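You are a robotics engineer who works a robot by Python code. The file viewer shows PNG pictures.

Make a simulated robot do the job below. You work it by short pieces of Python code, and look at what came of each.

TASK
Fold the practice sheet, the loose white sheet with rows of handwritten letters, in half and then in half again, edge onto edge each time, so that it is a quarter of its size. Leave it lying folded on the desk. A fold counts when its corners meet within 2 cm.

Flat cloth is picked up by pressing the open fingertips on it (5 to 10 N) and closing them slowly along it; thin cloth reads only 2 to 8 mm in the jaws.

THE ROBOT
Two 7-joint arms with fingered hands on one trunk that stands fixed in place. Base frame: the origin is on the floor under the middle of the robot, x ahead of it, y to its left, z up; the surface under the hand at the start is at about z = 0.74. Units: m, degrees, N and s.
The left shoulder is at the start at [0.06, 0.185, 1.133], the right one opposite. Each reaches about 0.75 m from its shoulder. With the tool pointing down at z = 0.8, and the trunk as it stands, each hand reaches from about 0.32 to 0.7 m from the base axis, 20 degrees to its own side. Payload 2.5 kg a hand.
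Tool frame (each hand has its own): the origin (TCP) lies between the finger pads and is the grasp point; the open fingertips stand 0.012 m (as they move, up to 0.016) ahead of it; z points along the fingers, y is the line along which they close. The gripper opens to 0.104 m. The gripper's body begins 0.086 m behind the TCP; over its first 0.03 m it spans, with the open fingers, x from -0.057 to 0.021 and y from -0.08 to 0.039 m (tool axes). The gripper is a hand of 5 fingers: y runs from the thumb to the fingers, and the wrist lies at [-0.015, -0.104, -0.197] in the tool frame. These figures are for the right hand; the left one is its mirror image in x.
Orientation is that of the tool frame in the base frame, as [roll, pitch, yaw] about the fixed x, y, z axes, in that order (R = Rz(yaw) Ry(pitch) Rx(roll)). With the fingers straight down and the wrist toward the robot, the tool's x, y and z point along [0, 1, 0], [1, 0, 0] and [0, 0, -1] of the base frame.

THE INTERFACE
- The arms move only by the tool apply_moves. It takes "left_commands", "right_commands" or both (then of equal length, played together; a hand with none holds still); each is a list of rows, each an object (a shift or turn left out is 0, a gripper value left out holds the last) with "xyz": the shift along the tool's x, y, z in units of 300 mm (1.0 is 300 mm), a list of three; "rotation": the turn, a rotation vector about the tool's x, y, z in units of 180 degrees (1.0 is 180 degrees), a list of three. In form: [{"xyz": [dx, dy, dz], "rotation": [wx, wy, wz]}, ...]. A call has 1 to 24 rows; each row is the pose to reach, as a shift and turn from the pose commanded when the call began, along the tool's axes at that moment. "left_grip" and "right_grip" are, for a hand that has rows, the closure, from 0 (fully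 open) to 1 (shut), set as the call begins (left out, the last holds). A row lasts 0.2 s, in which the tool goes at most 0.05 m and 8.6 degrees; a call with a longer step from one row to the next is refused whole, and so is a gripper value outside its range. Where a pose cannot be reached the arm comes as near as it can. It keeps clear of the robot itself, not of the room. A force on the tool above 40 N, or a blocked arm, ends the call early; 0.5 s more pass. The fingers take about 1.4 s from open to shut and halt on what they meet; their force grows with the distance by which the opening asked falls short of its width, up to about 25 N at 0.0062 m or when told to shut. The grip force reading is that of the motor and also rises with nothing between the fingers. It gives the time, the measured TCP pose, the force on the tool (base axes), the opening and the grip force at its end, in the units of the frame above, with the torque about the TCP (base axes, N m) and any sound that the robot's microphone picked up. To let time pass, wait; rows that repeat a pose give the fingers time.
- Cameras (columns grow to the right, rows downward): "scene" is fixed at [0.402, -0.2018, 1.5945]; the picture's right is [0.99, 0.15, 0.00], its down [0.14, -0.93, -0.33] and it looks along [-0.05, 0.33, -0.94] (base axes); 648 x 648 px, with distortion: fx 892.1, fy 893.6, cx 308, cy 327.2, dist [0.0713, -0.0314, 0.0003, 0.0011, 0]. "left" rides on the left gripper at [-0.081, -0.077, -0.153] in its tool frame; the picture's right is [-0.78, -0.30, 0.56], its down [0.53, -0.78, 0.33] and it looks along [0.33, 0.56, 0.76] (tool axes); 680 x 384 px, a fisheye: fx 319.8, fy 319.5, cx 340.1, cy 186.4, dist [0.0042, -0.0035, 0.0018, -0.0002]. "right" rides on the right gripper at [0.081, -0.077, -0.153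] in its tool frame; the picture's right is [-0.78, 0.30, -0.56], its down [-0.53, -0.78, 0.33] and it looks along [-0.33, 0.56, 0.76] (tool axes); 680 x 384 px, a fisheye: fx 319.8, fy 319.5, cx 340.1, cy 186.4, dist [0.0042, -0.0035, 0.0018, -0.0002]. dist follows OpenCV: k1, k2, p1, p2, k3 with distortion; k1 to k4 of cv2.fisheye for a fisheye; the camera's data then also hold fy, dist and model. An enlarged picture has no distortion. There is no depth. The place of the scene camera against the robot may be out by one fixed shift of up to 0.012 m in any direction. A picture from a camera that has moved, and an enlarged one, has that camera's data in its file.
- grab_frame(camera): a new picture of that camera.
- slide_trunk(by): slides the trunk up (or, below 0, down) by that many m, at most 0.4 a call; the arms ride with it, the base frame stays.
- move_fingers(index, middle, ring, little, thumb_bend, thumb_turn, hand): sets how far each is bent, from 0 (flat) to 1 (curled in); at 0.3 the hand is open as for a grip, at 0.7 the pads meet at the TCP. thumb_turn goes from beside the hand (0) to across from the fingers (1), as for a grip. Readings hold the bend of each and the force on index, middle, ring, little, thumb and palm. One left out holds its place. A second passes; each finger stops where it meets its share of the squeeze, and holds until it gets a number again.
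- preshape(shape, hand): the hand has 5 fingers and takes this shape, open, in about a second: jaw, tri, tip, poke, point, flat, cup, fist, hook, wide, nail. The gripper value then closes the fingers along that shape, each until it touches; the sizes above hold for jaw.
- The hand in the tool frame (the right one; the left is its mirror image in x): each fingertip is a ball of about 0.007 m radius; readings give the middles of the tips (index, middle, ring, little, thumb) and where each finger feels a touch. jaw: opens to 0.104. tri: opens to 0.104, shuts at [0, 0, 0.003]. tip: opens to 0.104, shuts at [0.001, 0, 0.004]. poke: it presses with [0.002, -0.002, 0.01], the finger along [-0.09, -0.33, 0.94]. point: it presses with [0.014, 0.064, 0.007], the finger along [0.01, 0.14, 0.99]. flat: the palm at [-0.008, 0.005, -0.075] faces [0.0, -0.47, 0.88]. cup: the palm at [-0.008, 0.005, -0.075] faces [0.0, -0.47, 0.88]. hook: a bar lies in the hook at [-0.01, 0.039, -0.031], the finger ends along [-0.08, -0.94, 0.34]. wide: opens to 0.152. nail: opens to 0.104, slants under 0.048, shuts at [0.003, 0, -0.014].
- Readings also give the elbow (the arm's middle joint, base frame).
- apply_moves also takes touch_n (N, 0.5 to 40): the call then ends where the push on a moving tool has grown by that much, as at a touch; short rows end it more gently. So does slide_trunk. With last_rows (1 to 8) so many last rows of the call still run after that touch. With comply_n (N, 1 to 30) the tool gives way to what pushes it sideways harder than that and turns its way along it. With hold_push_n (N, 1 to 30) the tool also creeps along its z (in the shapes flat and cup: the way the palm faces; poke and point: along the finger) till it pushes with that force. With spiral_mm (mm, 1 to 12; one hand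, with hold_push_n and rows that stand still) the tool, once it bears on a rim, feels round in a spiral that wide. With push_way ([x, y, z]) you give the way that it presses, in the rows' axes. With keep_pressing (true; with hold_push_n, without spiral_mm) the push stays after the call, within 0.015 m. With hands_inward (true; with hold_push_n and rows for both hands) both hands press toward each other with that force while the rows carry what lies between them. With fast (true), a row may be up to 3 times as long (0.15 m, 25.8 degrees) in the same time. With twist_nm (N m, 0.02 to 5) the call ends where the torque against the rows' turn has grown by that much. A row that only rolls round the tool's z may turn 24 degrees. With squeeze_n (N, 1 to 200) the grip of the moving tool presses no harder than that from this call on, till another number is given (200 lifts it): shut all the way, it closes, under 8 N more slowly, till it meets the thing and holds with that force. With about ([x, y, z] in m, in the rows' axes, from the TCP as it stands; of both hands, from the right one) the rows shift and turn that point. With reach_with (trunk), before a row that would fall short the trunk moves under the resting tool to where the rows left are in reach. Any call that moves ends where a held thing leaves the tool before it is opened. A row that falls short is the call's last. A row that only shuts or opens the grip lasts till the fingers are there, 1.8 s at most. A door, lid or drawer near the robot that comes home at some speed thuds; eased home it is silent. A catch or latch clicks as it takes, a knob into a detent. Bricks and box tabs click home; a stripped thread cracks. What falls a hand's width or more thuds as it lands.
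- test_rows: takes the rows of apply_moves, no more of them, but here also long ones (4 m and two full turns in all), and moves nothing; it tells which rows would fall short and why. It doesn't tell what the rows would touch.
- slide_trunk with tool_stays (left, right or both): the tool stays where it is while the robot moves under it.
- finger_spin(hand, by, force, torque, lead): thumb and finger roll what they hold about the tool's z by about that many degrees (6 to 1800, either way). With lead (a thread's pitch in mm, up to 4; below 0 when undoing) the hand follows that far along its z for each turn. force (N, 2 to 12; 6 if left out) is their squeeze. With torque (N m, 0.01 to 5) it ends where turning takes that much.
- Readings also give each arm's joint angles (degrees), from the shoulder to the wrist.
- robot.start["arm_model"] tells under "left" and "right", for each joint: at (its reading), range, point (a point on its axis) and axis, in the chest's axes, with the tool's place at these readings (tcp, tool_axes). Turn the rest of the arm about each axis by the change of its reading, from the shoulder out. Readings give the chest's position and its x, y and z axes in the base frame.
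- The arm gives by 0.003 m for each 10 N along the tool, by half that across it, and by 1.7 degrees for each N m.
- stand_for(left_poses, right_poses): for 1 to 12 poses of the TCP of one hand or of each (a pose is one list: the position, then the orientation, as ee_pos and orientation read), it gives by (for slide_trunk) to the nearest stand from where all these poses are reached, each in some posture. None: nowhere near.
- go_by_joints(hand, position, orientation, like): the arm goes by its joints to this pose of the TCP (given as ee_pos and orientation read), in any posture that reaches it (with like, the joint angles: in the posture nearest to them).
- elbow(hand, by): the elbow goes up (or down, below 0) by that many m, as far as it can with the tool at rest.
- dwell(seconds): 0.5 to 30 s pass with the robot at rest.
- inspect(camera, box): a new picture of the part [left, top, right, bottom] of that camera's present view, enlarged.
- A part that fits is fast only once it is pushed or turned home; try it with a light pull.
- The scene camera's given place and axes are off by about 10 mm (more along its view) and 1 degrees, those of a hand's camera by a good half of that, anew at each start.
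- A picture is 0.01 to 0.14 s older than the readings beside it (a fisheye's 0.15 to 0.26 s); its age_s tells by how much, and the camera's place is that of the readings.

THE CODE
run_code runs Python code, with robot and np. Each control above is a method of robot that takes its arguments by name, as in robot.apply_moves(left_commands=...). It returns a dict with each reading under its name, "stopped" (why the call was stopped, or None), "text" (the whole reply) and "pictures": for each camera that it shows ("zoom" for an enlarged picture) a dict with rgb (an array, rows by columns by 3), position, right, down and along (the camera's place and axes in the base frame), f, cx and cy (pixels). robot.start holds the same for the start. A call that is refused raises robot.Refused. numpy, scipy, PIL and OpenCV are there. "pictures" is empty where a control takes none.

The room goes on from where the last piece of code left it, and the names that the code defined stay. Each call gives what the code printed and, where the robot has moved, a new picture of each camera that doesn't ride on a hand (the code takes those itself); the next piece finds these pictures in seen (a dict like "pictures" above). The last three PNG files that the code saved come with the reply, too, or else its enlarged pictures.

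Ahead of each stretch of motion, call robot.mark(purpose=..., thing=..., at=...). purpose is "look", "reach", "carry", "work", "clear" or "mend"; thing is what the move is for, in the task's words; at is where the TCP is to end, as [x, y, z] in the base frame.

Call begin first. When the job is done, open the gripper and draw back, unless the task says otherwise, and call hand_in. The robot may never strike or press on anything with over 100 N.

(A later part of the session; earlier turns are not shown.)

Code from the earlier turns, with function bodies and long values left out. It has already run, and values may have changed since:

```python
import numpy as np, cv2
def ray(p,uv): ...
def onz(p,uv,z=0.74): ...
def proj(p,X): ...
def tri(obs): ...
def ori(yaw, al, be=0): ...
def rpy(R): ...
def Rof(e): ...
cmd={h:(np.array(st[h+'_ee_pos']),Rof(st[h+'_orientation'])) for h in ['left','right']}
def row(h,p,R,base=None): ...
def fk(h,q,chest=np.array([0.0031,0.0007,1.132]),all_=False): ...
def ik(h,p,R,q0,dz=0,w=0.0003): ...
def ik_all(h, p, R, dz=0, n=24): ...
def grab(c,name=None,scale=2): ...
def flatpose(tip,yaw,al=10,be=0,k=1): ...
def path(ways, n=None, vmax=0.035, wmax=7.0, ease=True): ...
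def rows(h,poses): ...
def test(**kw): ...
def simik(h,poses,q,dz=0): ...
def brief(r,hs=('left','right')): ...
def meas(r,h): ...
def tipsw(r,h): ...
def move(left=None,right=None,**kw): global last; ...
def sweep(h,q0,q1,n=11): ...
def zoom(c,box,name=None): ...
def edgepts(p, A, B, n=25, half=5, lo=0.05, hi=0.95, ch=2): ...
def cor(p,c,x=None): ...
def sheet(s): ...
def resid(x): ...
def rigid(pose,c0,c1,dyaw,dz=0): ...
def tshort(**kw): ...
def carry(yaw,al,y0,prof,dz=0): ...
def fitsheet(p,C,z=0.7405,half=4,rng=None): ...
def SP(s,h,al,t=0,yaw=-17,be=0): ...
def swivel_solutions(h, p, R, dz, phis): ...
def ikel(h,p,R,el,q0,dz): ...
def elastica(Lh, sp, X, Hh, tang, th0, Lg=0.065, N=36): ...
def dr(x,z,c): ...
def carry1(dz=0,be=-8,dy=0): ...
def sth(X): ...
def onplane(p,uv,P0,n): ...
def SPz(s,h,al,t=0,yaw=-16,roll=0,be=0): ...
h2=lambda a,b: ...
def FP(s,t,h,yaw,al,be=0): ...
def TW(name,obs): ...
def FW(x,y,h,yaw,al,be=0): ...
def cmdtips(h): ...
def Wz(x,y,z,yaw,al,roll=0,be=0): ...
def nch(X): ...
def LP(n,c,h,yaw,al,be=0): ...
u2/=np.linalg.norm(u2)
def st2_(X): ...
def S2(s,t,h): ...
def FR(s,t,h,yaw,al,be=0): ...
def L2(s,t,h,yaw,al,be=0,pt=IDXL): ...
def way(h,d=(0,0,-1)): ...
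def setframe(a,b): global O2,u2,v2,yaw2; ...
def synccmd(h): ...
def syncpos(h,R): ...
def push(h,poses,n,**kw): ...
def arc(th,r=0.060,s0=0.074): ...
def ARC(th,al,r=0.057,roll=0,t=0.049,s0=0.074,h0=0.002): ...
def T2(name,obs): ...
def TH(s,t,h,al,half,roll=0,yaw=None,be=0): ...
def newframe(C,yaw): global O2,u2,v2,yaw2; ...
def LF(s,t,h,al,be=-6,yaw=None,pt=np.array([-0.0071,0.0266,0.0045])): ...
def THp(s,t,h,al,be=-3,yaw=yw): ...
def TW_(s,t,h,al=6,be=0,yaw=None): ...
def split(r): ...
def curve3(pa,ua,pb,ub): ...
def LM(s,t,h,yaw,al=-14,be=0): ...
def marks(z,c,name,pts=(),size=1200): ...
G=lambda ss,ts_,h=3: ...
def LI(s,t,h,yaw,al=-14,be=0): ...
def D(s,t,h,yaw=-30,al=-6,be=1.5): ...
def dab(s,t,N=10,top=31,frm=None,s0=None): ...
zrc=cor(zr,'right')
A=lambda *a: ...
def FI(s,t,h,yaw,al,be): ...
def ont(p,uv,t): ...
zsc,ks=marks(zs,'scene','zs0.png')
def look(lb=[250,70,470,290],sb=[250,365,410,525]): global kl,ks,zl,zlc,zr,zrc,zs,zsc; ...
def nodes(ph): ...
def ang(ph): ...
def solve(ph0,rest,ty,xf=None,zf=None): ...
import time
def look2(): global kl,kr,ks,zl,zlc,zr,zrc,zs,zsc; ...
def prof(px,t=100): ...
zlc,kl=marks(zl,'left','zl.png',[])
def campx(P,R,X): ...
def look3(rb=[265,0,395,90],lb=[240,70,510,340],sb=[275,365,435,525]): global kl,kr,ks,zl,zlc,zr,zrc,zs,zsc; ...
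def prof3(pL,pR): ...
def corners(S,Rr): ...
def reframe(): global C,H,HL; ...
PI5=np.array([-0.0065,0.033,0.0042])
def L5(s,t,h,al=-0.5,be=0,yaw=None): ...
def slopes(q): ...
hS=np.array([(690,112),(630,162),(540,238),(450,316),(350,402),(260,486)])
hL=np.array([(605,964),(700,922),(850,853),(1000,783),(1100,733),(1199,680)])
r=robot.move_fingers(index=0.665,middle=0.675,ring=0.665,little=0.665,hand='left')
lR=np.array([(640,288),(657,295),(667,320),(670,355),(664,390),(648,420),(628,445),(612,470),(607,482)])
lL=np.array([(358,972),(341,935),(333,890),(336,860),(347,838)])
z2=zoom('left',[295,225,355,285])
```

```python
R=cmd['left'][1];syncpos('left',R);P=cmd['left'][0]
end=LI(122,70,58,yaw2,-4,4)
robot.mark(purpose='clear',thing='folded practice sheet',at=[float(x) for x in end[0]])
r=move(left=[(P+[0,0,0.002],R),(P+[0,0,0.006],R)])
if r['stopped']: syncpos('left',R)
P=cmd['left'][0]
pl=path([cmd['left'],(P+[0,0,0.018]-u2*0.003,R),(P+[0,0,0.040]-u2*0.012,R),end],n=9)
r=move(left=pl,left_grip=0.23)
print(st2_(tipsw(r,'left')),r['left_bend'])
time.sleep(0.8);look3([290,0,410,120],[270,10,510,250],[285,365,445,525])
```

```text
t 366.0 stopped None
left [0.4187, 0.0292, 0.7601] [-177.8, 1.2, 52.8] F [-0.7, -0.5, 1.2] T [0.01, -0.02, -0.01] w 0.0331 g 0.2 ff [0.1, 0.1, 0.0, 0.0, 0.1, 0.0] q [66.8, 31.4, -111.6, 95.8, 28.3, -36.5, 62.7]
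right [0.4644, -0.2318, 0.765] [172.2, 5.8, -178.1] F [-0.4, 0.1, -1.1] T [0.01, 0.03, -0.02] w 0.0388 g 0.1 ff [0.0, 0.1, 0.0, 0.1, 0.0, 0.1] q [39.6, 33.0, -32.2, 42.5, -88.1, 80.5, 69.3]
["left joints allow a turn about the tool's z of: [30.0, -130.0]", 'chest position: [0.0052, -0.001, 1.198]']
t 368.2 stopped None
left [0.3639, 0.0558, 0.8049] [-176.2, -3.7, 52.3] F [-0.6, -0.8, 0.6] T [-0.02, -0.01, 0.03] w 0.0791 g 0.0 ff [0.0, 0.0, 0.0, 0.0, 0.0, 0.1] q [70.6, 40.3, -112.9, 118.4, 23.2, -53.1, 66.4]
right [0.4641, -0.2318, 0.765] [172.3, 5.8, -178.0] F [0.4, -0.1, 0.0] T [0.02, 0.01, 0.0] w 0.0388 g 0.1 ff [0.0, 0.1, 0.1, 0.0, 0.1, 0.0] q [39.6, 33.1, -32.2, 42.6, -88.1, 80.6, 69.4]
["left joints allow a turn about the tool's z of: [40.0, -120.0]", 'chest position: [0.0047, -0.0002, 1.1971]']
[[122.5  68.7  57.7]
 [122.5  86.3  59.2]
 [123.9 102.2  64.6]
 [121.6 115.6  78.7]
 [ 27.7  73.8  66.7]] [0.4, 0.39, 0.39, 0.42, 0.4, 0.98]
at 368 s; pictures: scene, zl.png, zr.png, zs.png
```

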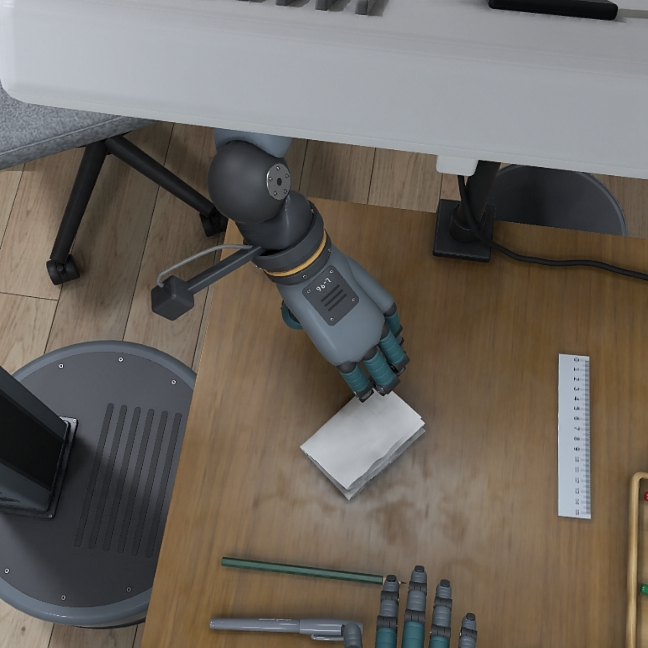

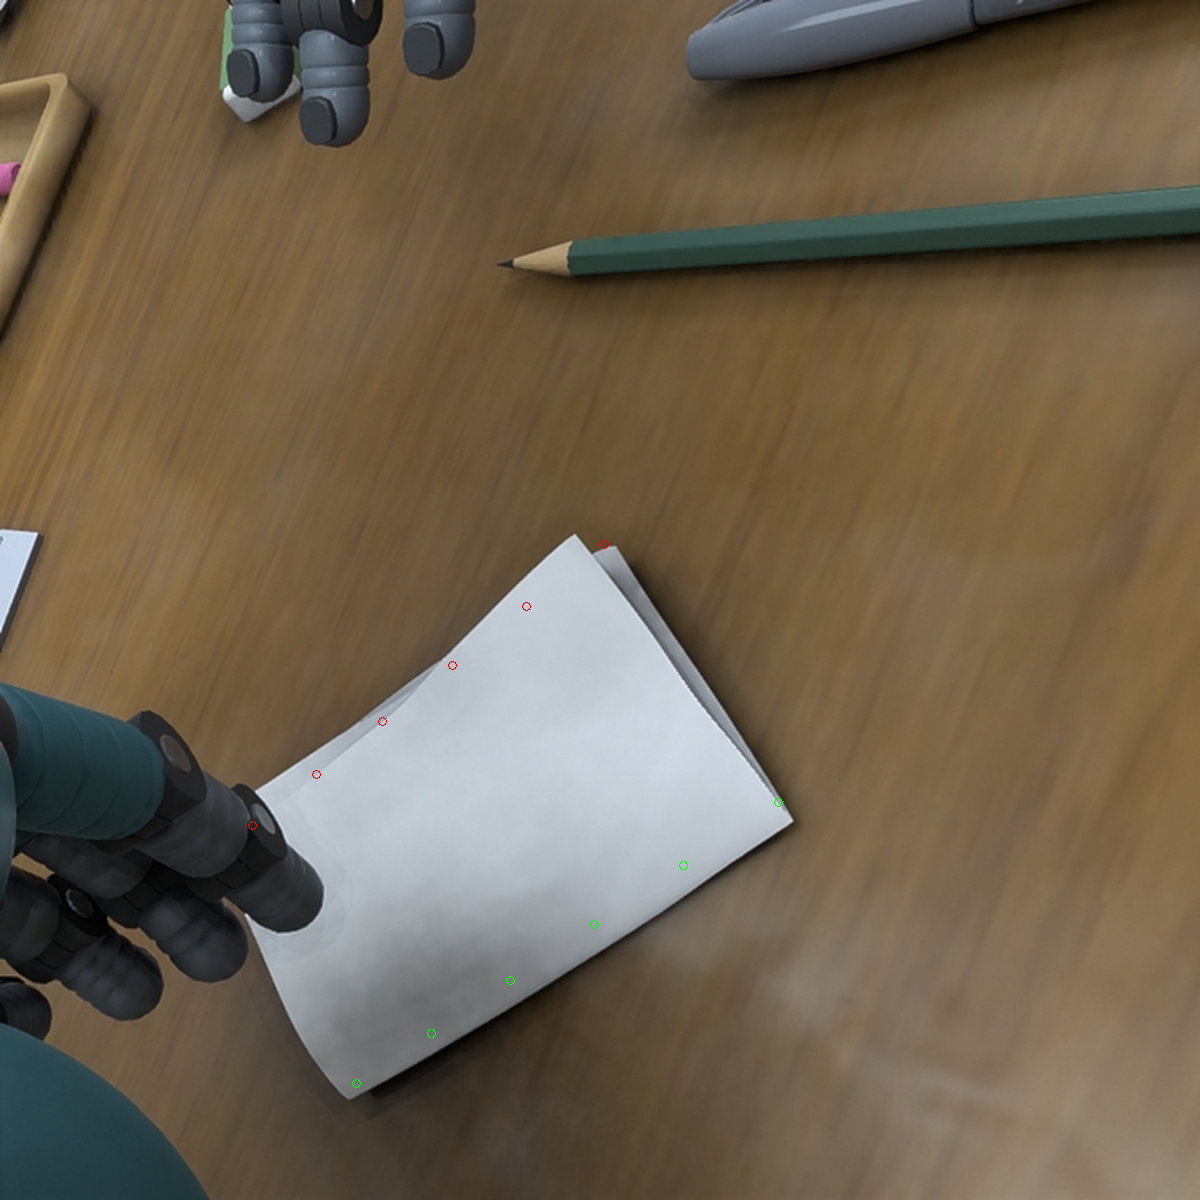

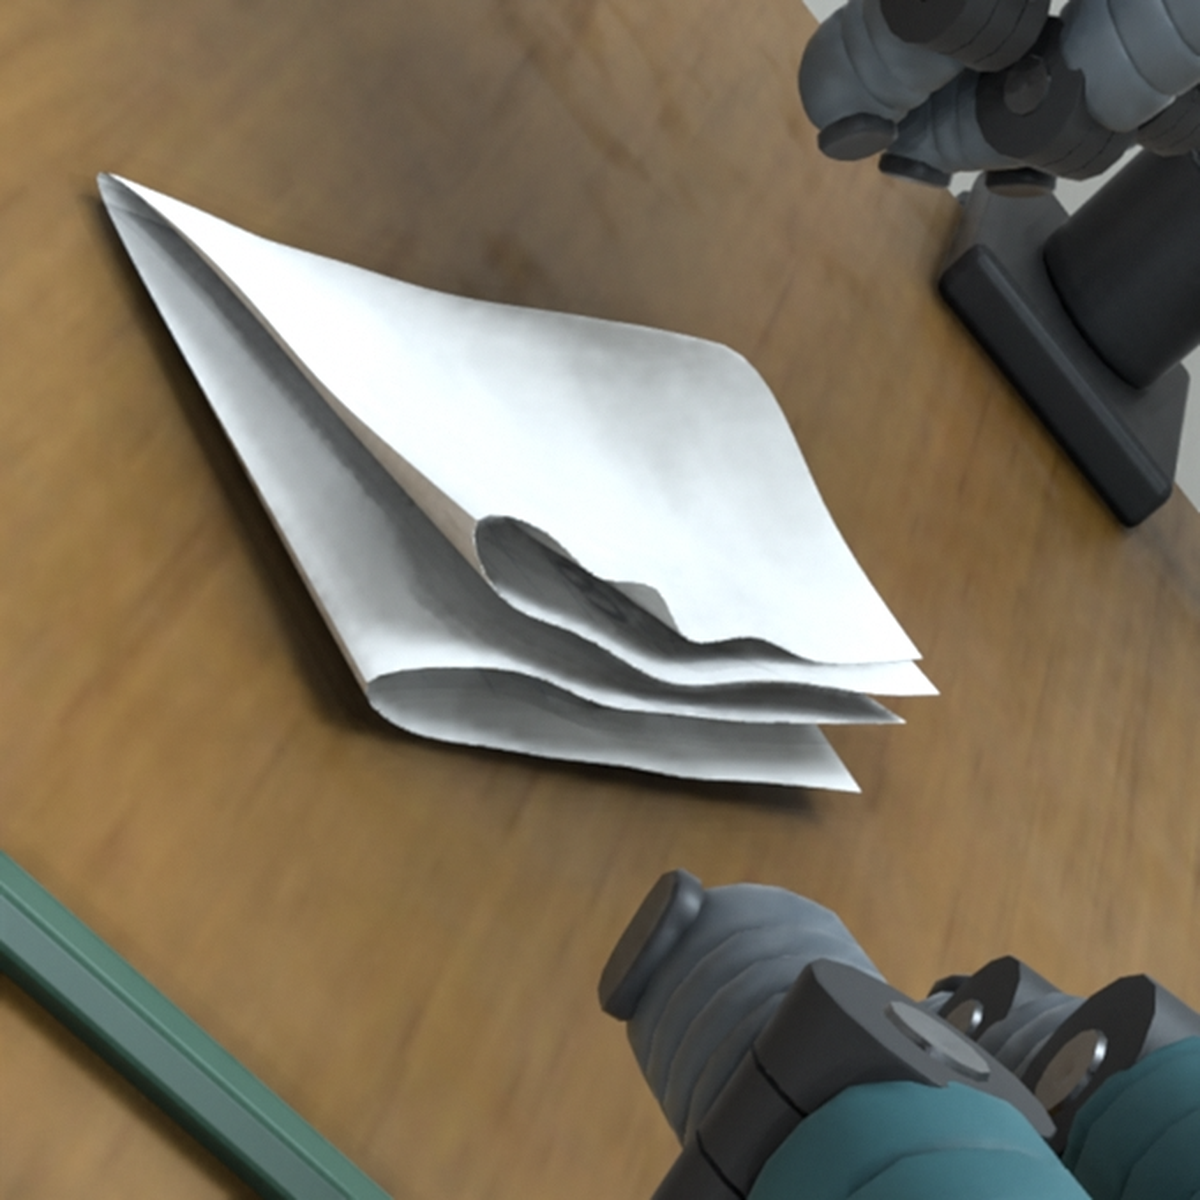

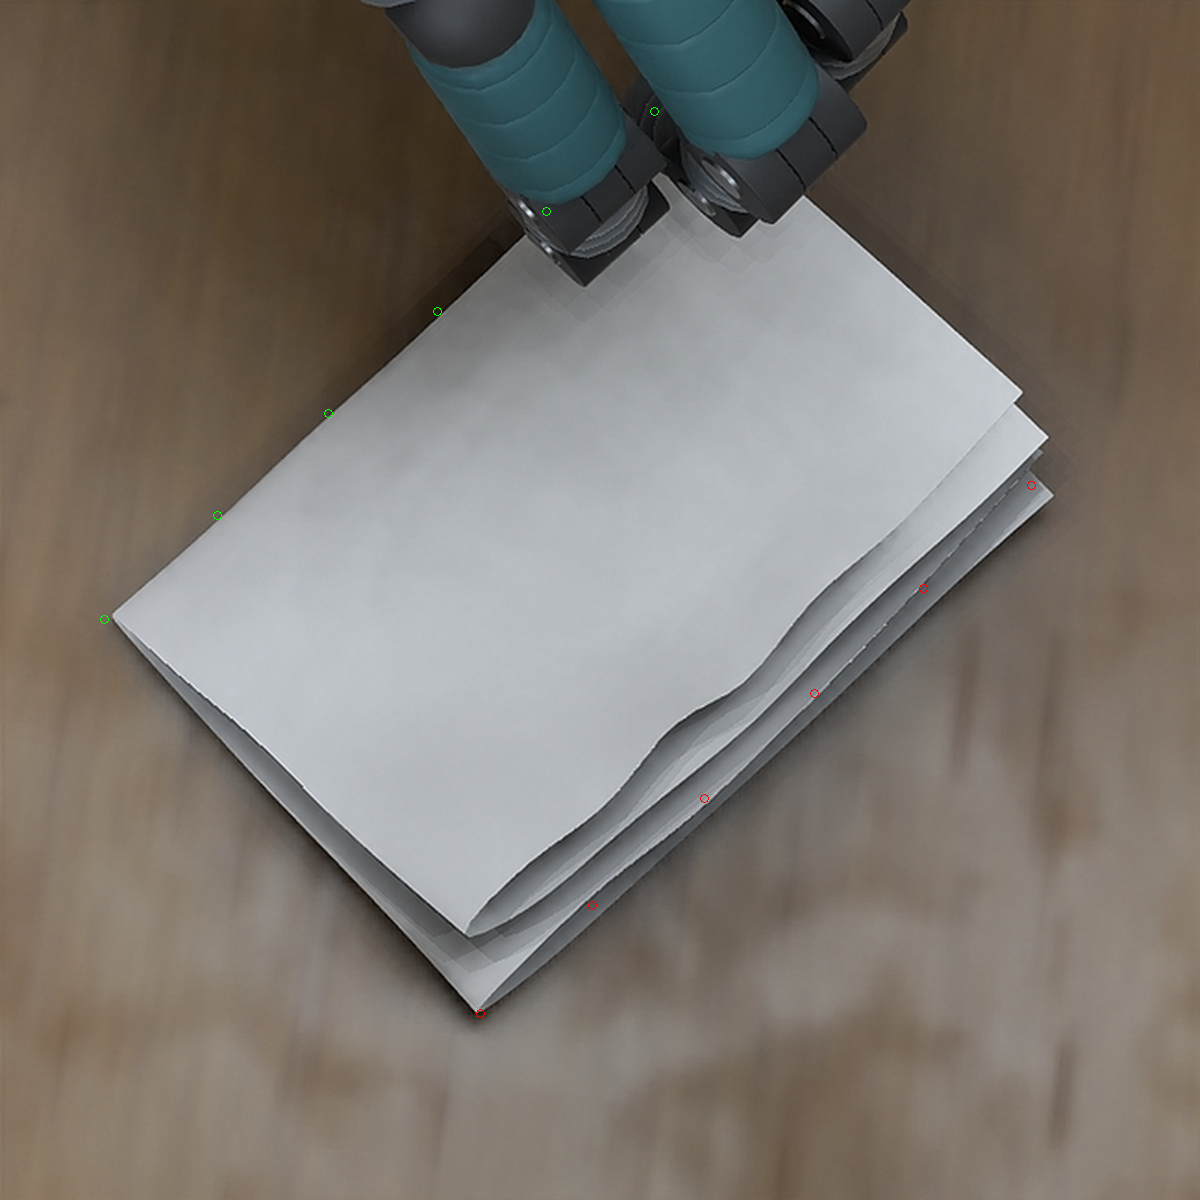

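```python
XX=corners(dict(L1=(1054,496),L2=(1043,453),L3=(1049,437),L4=(1022,392),TR=(467,934),BR=(478,1012),HR=(112,616)),dict(L1=(861,792),L2=(906,722),L3=(940,694),L4=(922,658),TR=(476,537),BR=(367,693),HR=(98,177)))
XH=onz(zlc,np.array([(349,1100)])/kl,0.7392+0.007)[0]
T2('TR',[(zsc,A(467,934)/ks),(zlc,A(575,534)/kl)]);T2('BR',[(zsc,A(478,1012)/ks),(zlc,A(616,547)/kl)])
reframe()
```

```text
L1 [183.1  99.7   8. ] [0.4 0.4]
L2 [179.2 100.2  17.8] [0.4 0.4]
L3 [178.9 100.9  23.4] [0.4 0.4]
L4 [172.4 102.8  22.7] [0.3 0.3]
TR [174.2   2.8  25.4] [0.2 0.2]
BR [180.2  -0.6   7.2] [0.1 0.1]
HR [110.4   0.8   3.5] [0.1 0.1]
L1 L2 3D 10.6 plan 4.0
L3 L4 3D 6.8 plan 6.8
L2 L3 3D 5.7 plan 0.7
L1 L3 3D 16.1 plan 4.4
L1 L4 3D 18.5 plan 11.2
TR BR 3D 19.4 plan 6.8
TR [173.4   2.8  19.7] [0.7 0.7]
BR [179.4  -0.6   0.7] [0.8 0.8]
-35.420637494792224 -39.05708622305391
-37.238861858923066 [0.257  0.0415 0.7392]
L1 [184.1 100.2   8. ]
L2 [180.2 100.8  17.8]
L3 [179.9 101.4  23.4]
L4 [173.4 103.5  22.7]
TR [174.1   3.4  25.4]
BR [180.   -0.    7.2]
HR [110.2   2.2   3.5]
HL [107.  102.4   7. ]
at 368 s; pictures: none, as the robot has not moved
```

```python
def L5(s,t,h,al=0.3,be=3,yaw=None): return LF(s/1e3,t/1e3,h/1e3,al,be,yaw=(yaw2 if yaw is None else yaw),pt=PI5)
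ways=[cmd['left'],L5(146,36,52,-2,3),L5(162,12.5,44),L5(166,10.5,34),L5(168.5,10.3,23),L5(170,10.3,11.8)]
pl=path(ways,n=12)
for P,R in pl: print(st2_(P+R@PI5)[0],st2_(P+R@np.array([0,-0.033,0.0035]))[0])
print(tshort(left=pl))
robot.mark(purpose='reach',thing='top flap of the folded practice sheet',at=[float(x) for x in pl[-1][0]])
r=move(left=pl,left_grip=0.49,squeeze_n=20)
print(st2_(tipsw(r,'left')),r['left_bend'])
time.sleep(0.5);look3([280,0,400,120],[300,130,460,290],[285,365,445,525])
```

```text
[114.7  66.5  58.2] [48.9 73.3 63.7]
[121.3  61.2  57.5] [55.6 67.9 62.6]
[128.4  55.   56.3] [62.6 61.5 61.1]
[135.7  47.9  54.7] [69.8 54.4 59.2]
[142.7  40.1  52.9] [76.8 46.4 56.7]
[149.5  31.2  51. ] [83.6 37.5 53.8]
[156.3  21.1  48.7] [90.3 27.5 50.3]
[161.4  13.4  44.9] [95.4 19.8 45.7]
[165.2  10.7  36.6] [99.2 17.2 37.3]
[167.7  10.3  27.4] [101.7  16.8  28.1]
[169.1  10.3  19.1] [103.1  16.8  19.7]
[170.   10.3  11.8] [104.   16.8  12.5]
every row is in reach
t 371.0 stopped None
left [0.3748, -0.0287, 0.756] [179.9, -3.2, 53.0] F [-0.3, -0.2, 0.1] T [0.0, 0.03, 0.0] w 0.0529 g 0.1 ff [0.0, 0.0, 0.1, 0.1, 0.1, 0.0] q [59.8, 22.5, -109.8, 101.0, 13.8, -53.4, 73.2]
right [0.4644, -0.2321, 0.7649] [172.2, 5.8, -178.1] F [0.2, -0.5, -0.7] T [-0.03, -0.03, 0.0] w 0.0388 g 0.1 ff [0.0, 0.1, 0.1, 0.1, 0.1, 0.0] q [39.6, 33.1, -32.2, 42.7, -88.1, 80.5, 69.4]
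["left joints allow a turn about the tool's z of: [50.0, -100.0]", 'chest position: [0.0035, -0.001, 1.1954]']
[[170.7   9.9  12.1]
 [170.9  26.8  14. ]
 [169.7  43.3  18.3]
 [172.3  56.9  31.6]
 [102.3  15.   14.1]] [0.5, 0.49, 0.49, 0.5, 0.5, 1.0]
at 371 s; pictures: scene, zl.png, zr.png, zs.png
```

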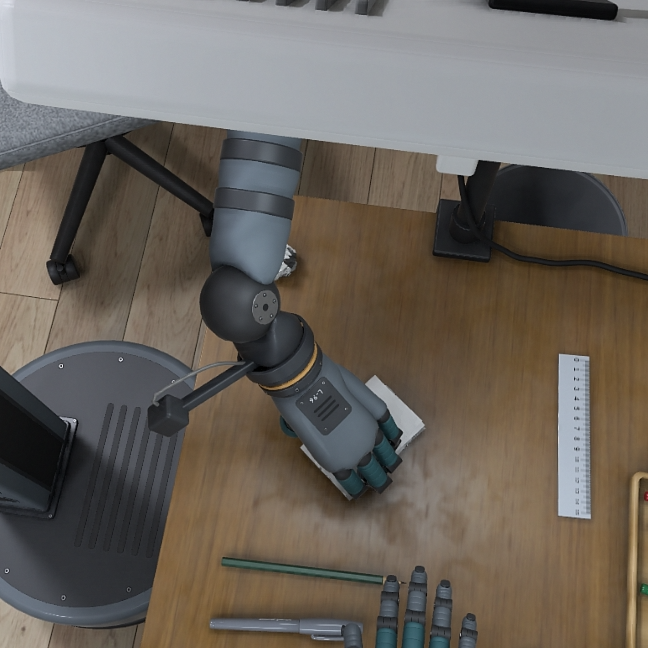

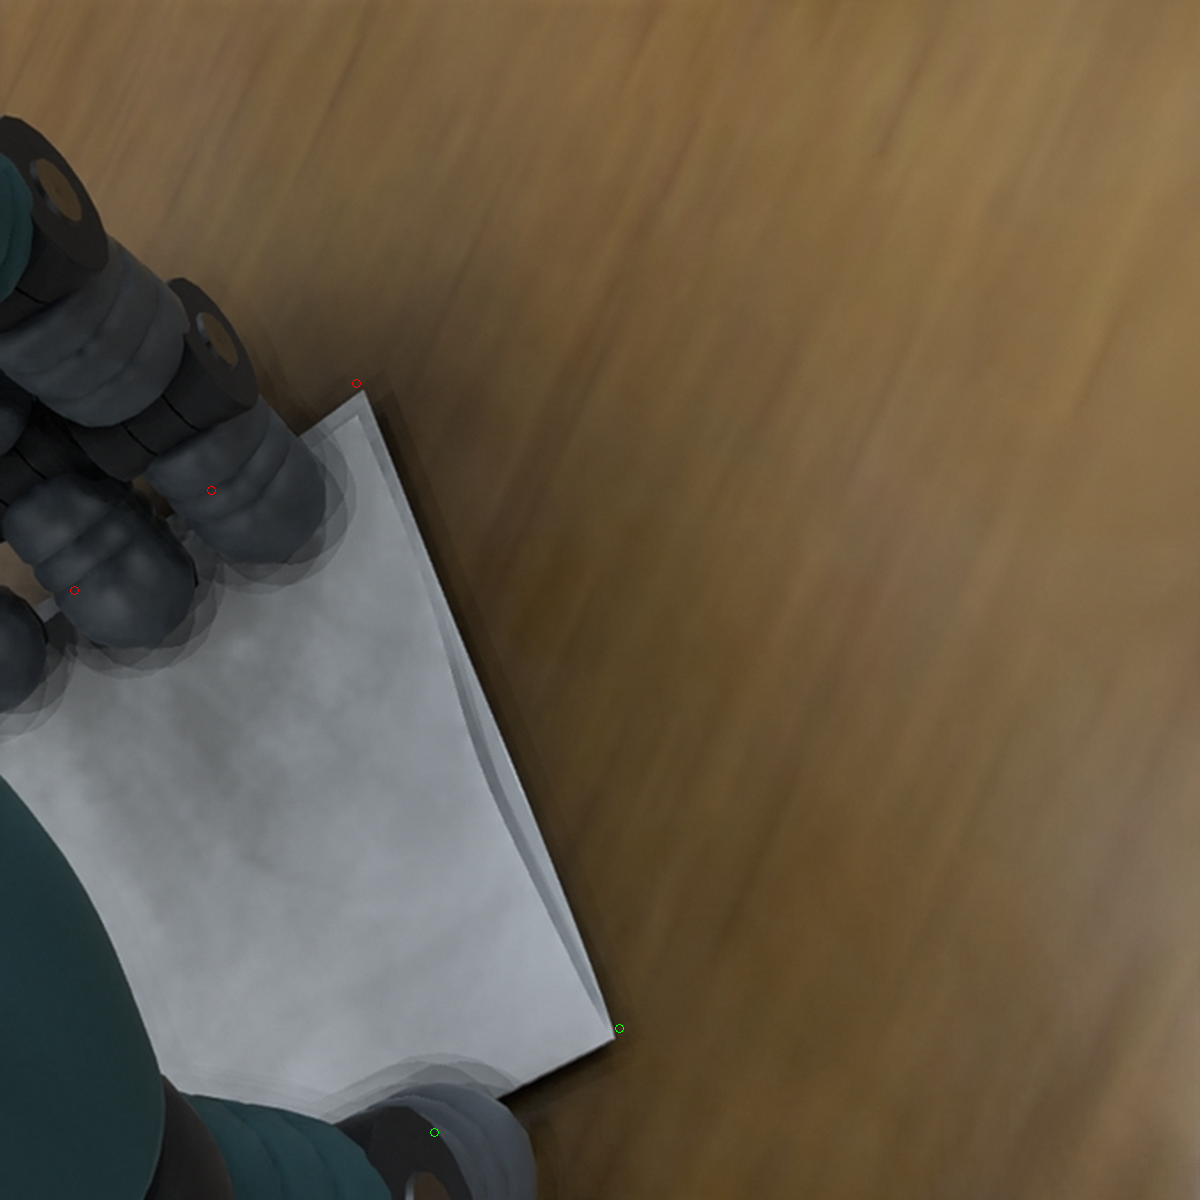

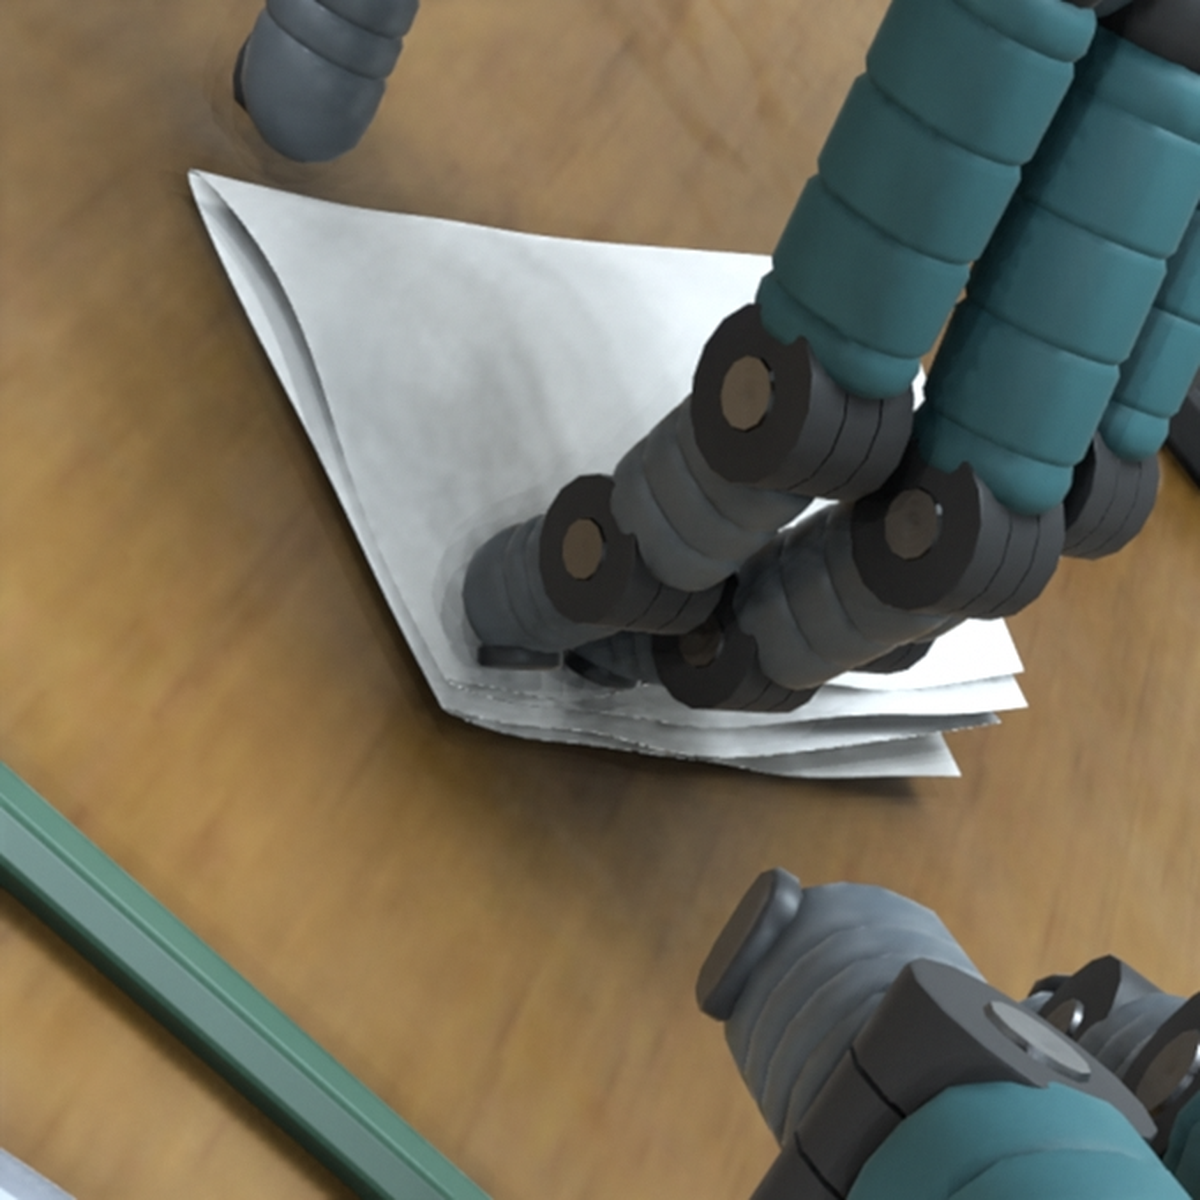

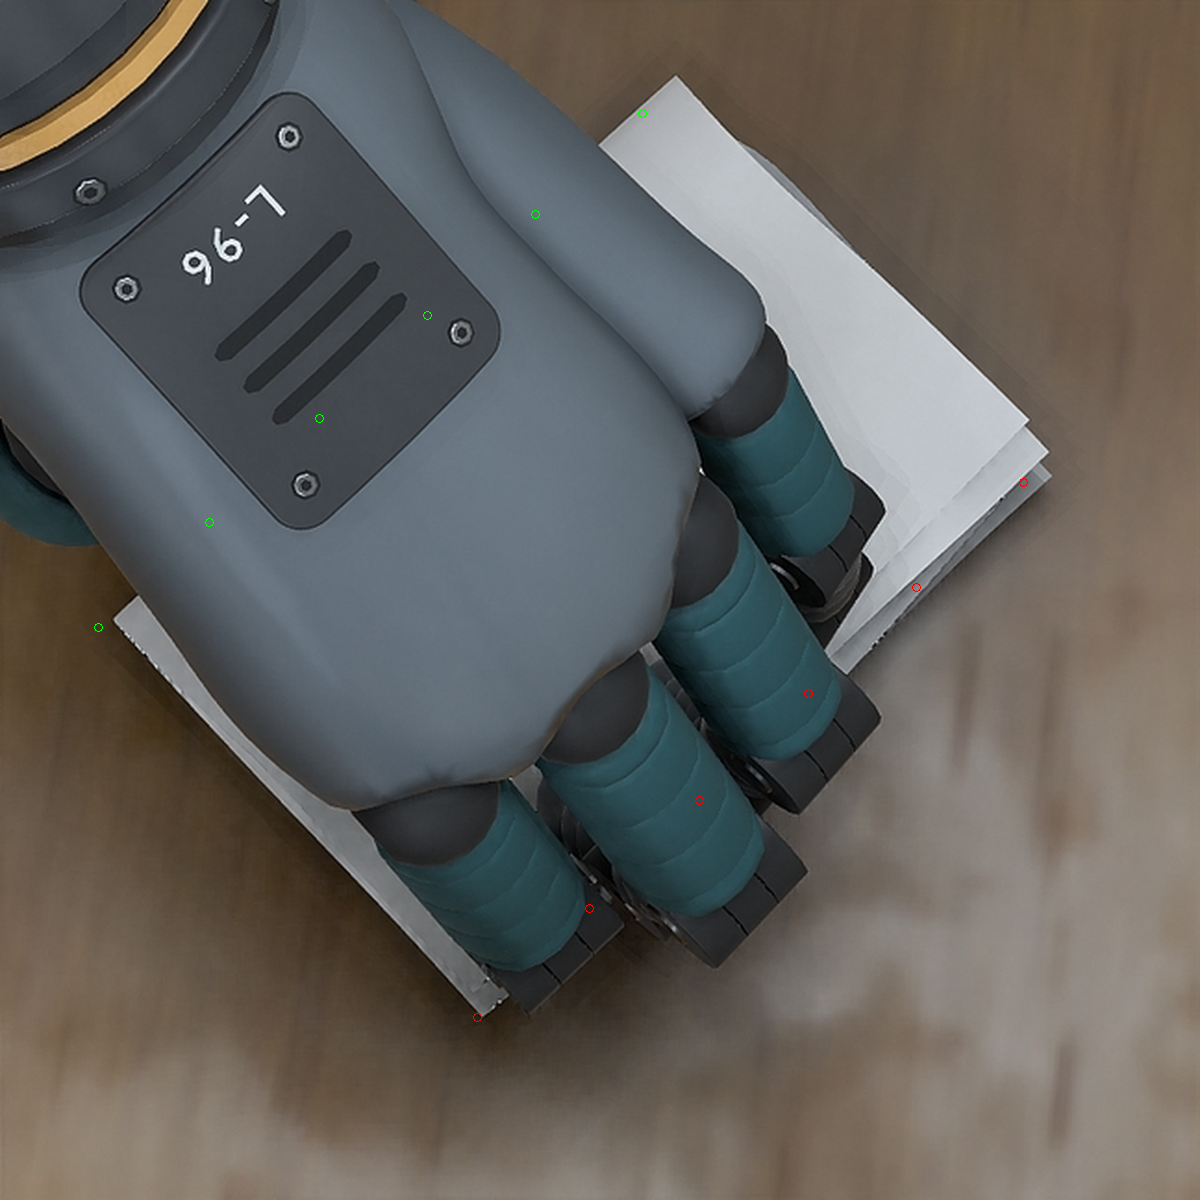

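```python
P,R=cmd['left'];Xi=P+R@PI5
R2=ori(yaw2,0.8,2)
tgt=(Xi+[0,0,-0.0023]-R2@PI5,R2)
robot.mark(purpose='work',thing='top flap of the folded practice sheet: curve it down',at=[float(x) for x in tgt[0]])
r=move(left=[tgt,tgt])
r=push('left',[cmd['left']]*3,2.0)
print(st2_(tipsw(r,'left')),r['left_bend'],split(r))
if split(r)[0]>0.8:
    r=robot.move_fingers(index=0.635,middle=0.61,ring=0.60,little=0.60,hand='left');last=r;brief(r,('left',))
    print(st2_(tipsw(r,'left')),r['left_bend'],split(r))
time.sleep(0.3);look3([280,0,400,120],[300,130,460,290],[285,365,445,525])
```

```text
t 371.9 stopped None
left [0.3766, -0.0283, 0.7526] [179.2, -2.4, 53.0] F [0.2, 0.4, 0.5] T [-0.05, 0.0, 0.0] w 0.0531 g 0.0 ff [0.1, 0.0, 0.0, 0.0, 0.2, 0.1] q [59.0, 23.1, -109.6, 100.6, 12.5, -52.0, 73.8]
right [0.4644, -0.2321, 0.7649] [172.2, 5.8, -178.1] F [0.0, -0.1, 0.3] T [0.01, -0.01, -0.04] w 0.0388 g 0.1 ff [0.0, 0.0, 0.0, 0.1, 0.0, 0.0] q [39.6, 33.1, -32.2, 42.6, -88.1, 80.5, 69.4]
["left joints allow a turn about the tool's z of: [50.0, -100.0]", 'chest position: [0.0035, -0.001, 1.1954]']
t 372.7 stopped None
left [0.3757, -0.0275, 0.7529] [179.2, -2.4, 53.0] F [-1.1, 0.0, 3.2] T [0.08, 0.08, 0.02] w 0.0535 g 0.2 ff [0.0, 0.0, 0.0, 0.0, 2.6, 0.0] q [59.0, 23.0, -109.6, 100.3, 12.8, -51.7, 73.6]
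right [0.4642, -0.2321, 0.7649] [172.2, 5.8, -178.1] F [0.2, 0.1, -0.2] T [0.0, -0.02, 0.0] w 0.0388 g 0.0 ff [0.0, 0.0, 0.0, 0.0, 0.1, 0.0] q [39.6, 33.0, -32.2, 42.5, -88.1, 80.5, 69.4]
["left joints allow a turn about the tool's z of: [50.0, -100.0]", 'chest position: [0.0031, -0.001, 1.1954]']
[[170.7  11.3   9.5]
 [171.   28.2  11.2]
 [169.7  44.8  15.2]
 [172.1  58.5  28.4]
 [101.9  17.1  10.4]] [0.5, 0.49, 0.49, 0.5, 0.5, 1.0] (np.float64(0.1), np.float64(3.1))
at 373 s; pictures: scene, zl.png, zr.png, zs.png
```

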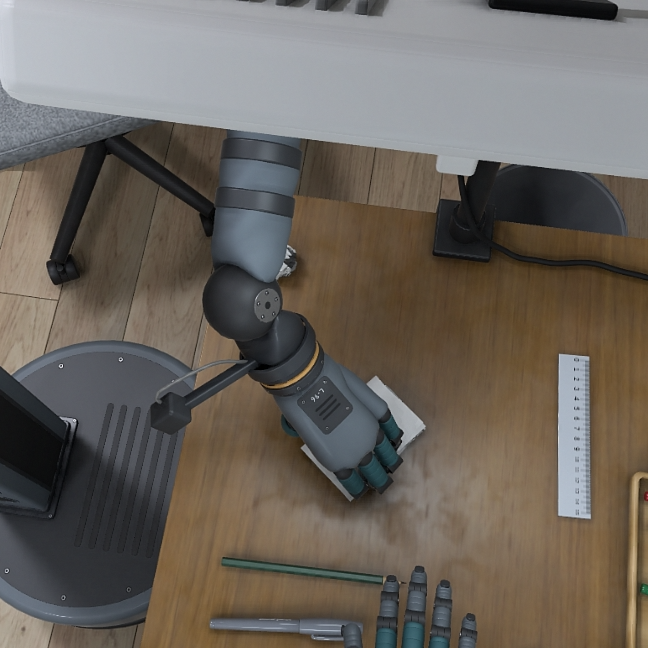

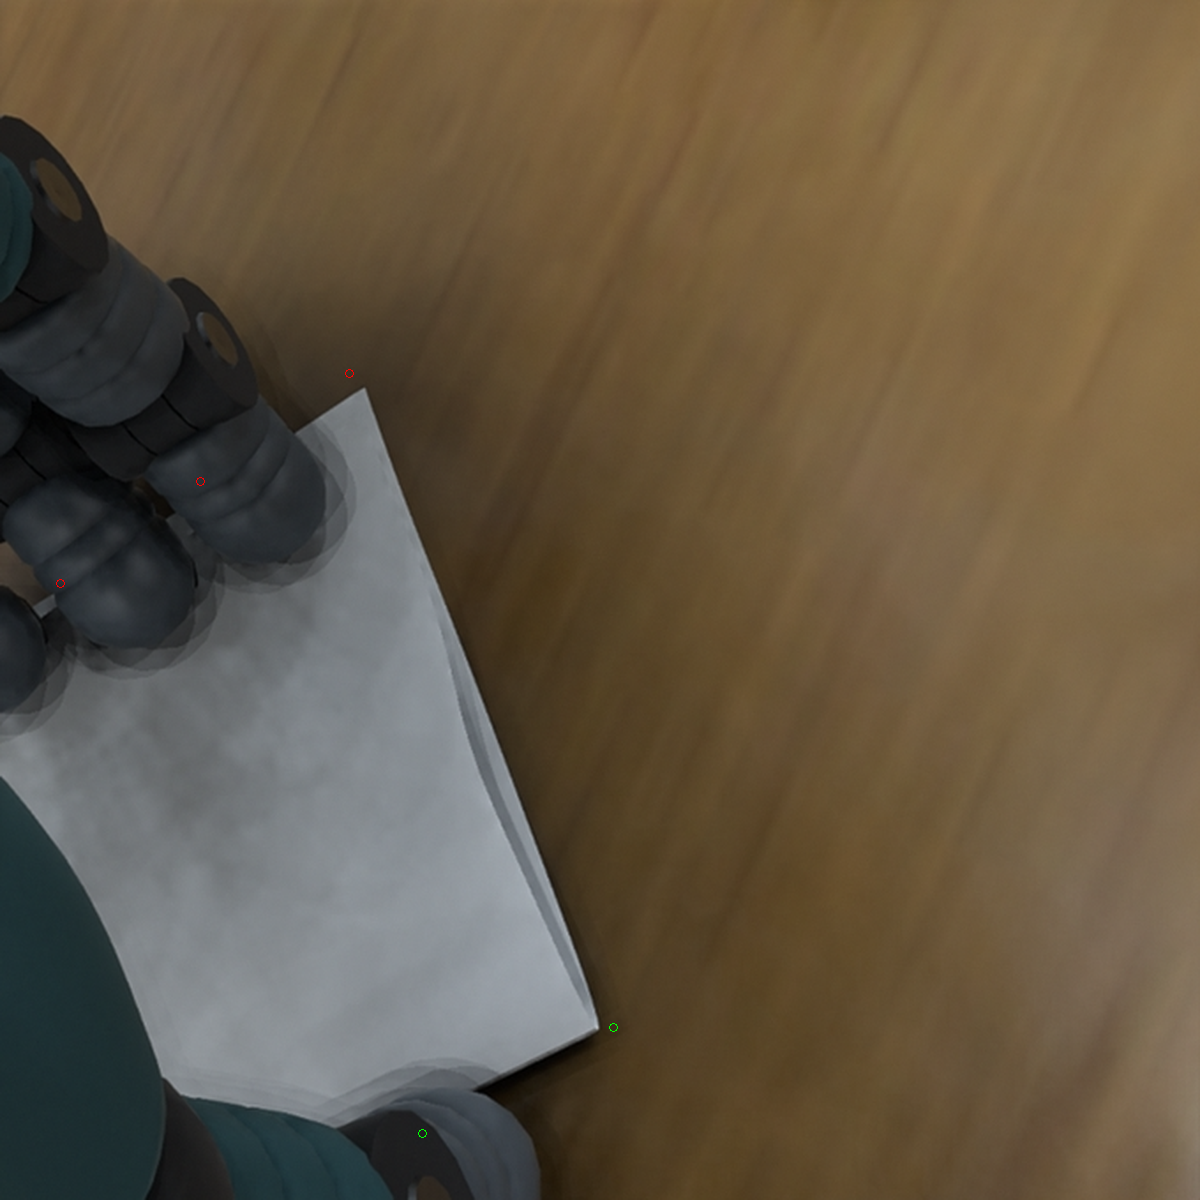

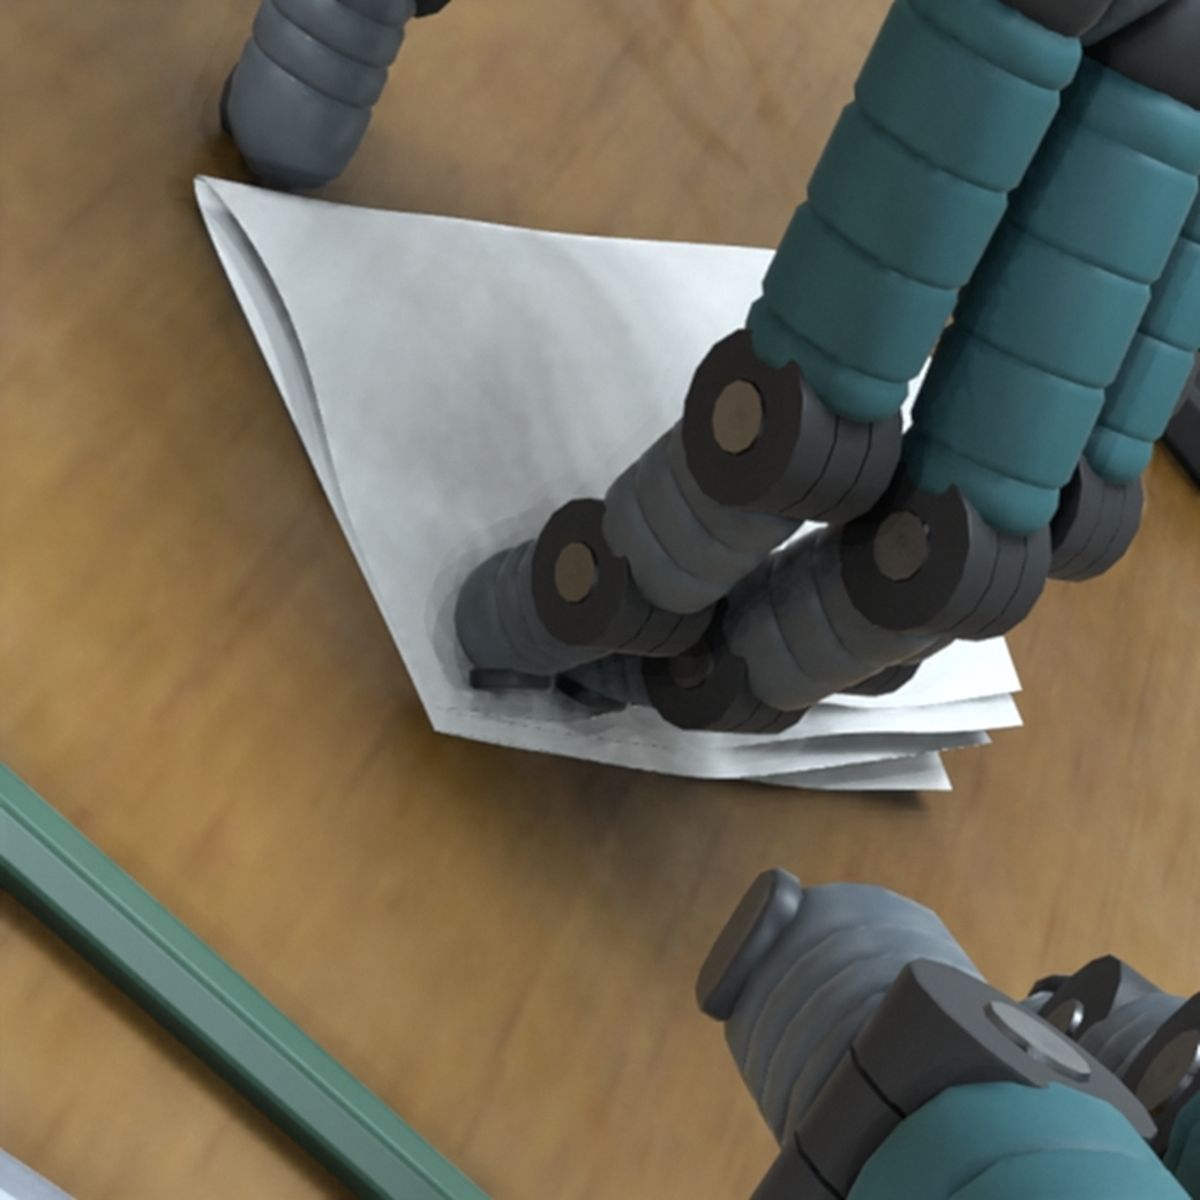

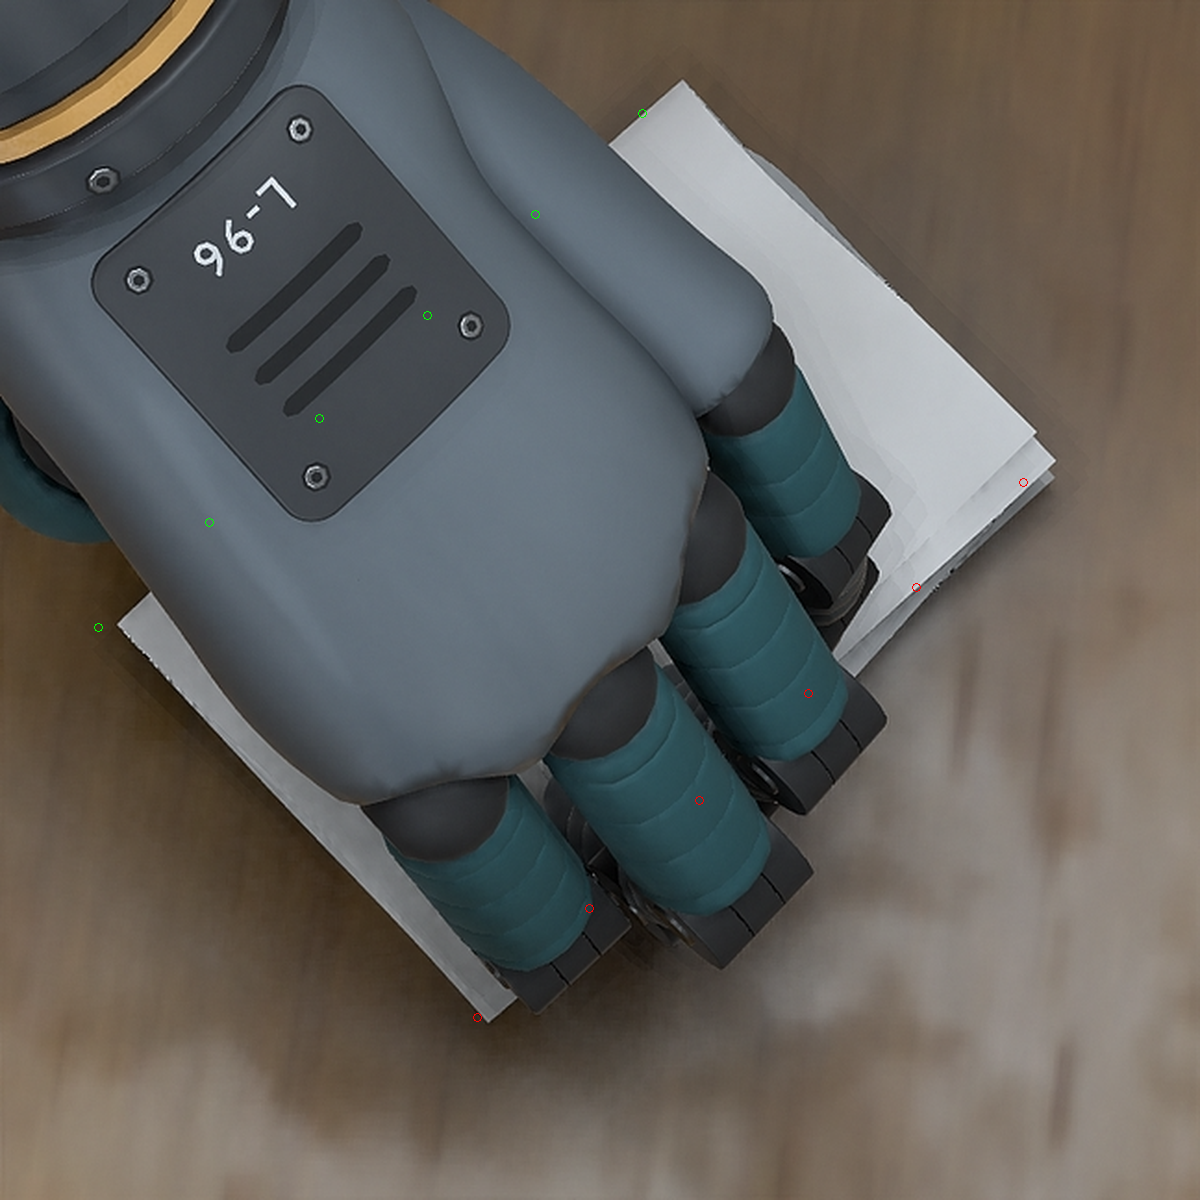

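```python
P,R=cmd['left'];th=np.array([0,-0.034,0.0035]);Xt=P+R@th
R2=ori(yaw2,0.05,2)
r=move(left=[(Xt+[0,0,0.0002]-R2@th,R2)]*2)
print(st2_(tipsw(r,'left')),split(r))
r=robot.move_fingers(index=0.635,middle=0.61,ring=0.60,little=0.60,hand='left');last=r;brief(r,('left',))
print(st2_(tipsw(r,'left')),r['left_bend'],split(r))
time.sleep(0.3);look3([280,0,400,120],[300,130,460,290],[285,365,445,525])
```

```text
t 373.2 stopped None
left [0.3759, -0.0278, 0.7528] [179.6, -2.0, 53.1] F [-0.1, 1.0, 3.3] T [-0.06, -0.05, -0.02] w 0.053 g 0.1 ff [0.1, 0.0, 0.1, 0.1, 0.4, 0.1] q [59.2, 23.0, -109.5, 100.0, 13.6, -51.3, 73.3]
right [0.4644, -0.2318, 0.765] [172.2, 5.8, -178.1] F [0.1, -0.1, 0.3] T [-0.01, 0.0, -0.01] w 0.0388 g 0.0 ff [0.0, 0.1, 0.0, 0.1, 0.0, 0.1] q [39.7, 33.0, -32.2, 42.5, -88.1, 80.5, 69.4]
["left joints allow a turn about the tool's z of: [50.0, -100.0]", 'chest position: [0.0032, -0.0008, 1.1954]']
[[169.6  10.8   9.5]
 [171.2  28.2  10.7]
 [170.   44.7  14.7]
 [172.5  58.6  27.7]
 [103.1  16.8   9.8]] (np.float64(2.9), np.float64(0.4))
t 374.4 stopped None
left [0.3772, -0.0295, 0.7539] [179.4, -2.0, 53.1] F [0.9, -1.2, 4.1] T [-0.12, -0.06, 0.02] w 0.0417 g 0.0 ff [0.0, 0.0, 0.0, 0.1, 0.0, 0.1] q [59.2, 23.0, -109.4, 100.2, 13.4, -51.3, 73.4]
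['chest position: [0.0033, -0.0011, 1.1954]']
[[158.6  11.3   9.8]
 [157.4  27.   11.7]
 [158.9  43.3  16.1]
 [160.2  59.3  29.2]
 [103.2  16.8  11.4]] [0.6, 0.61, 0.6, 0.6, 0.5, 1.0] (np.float64(4.6), np.float64(-0.5))
at 374 s; pictures: scene, zl.png, zr.png, zs.png
```

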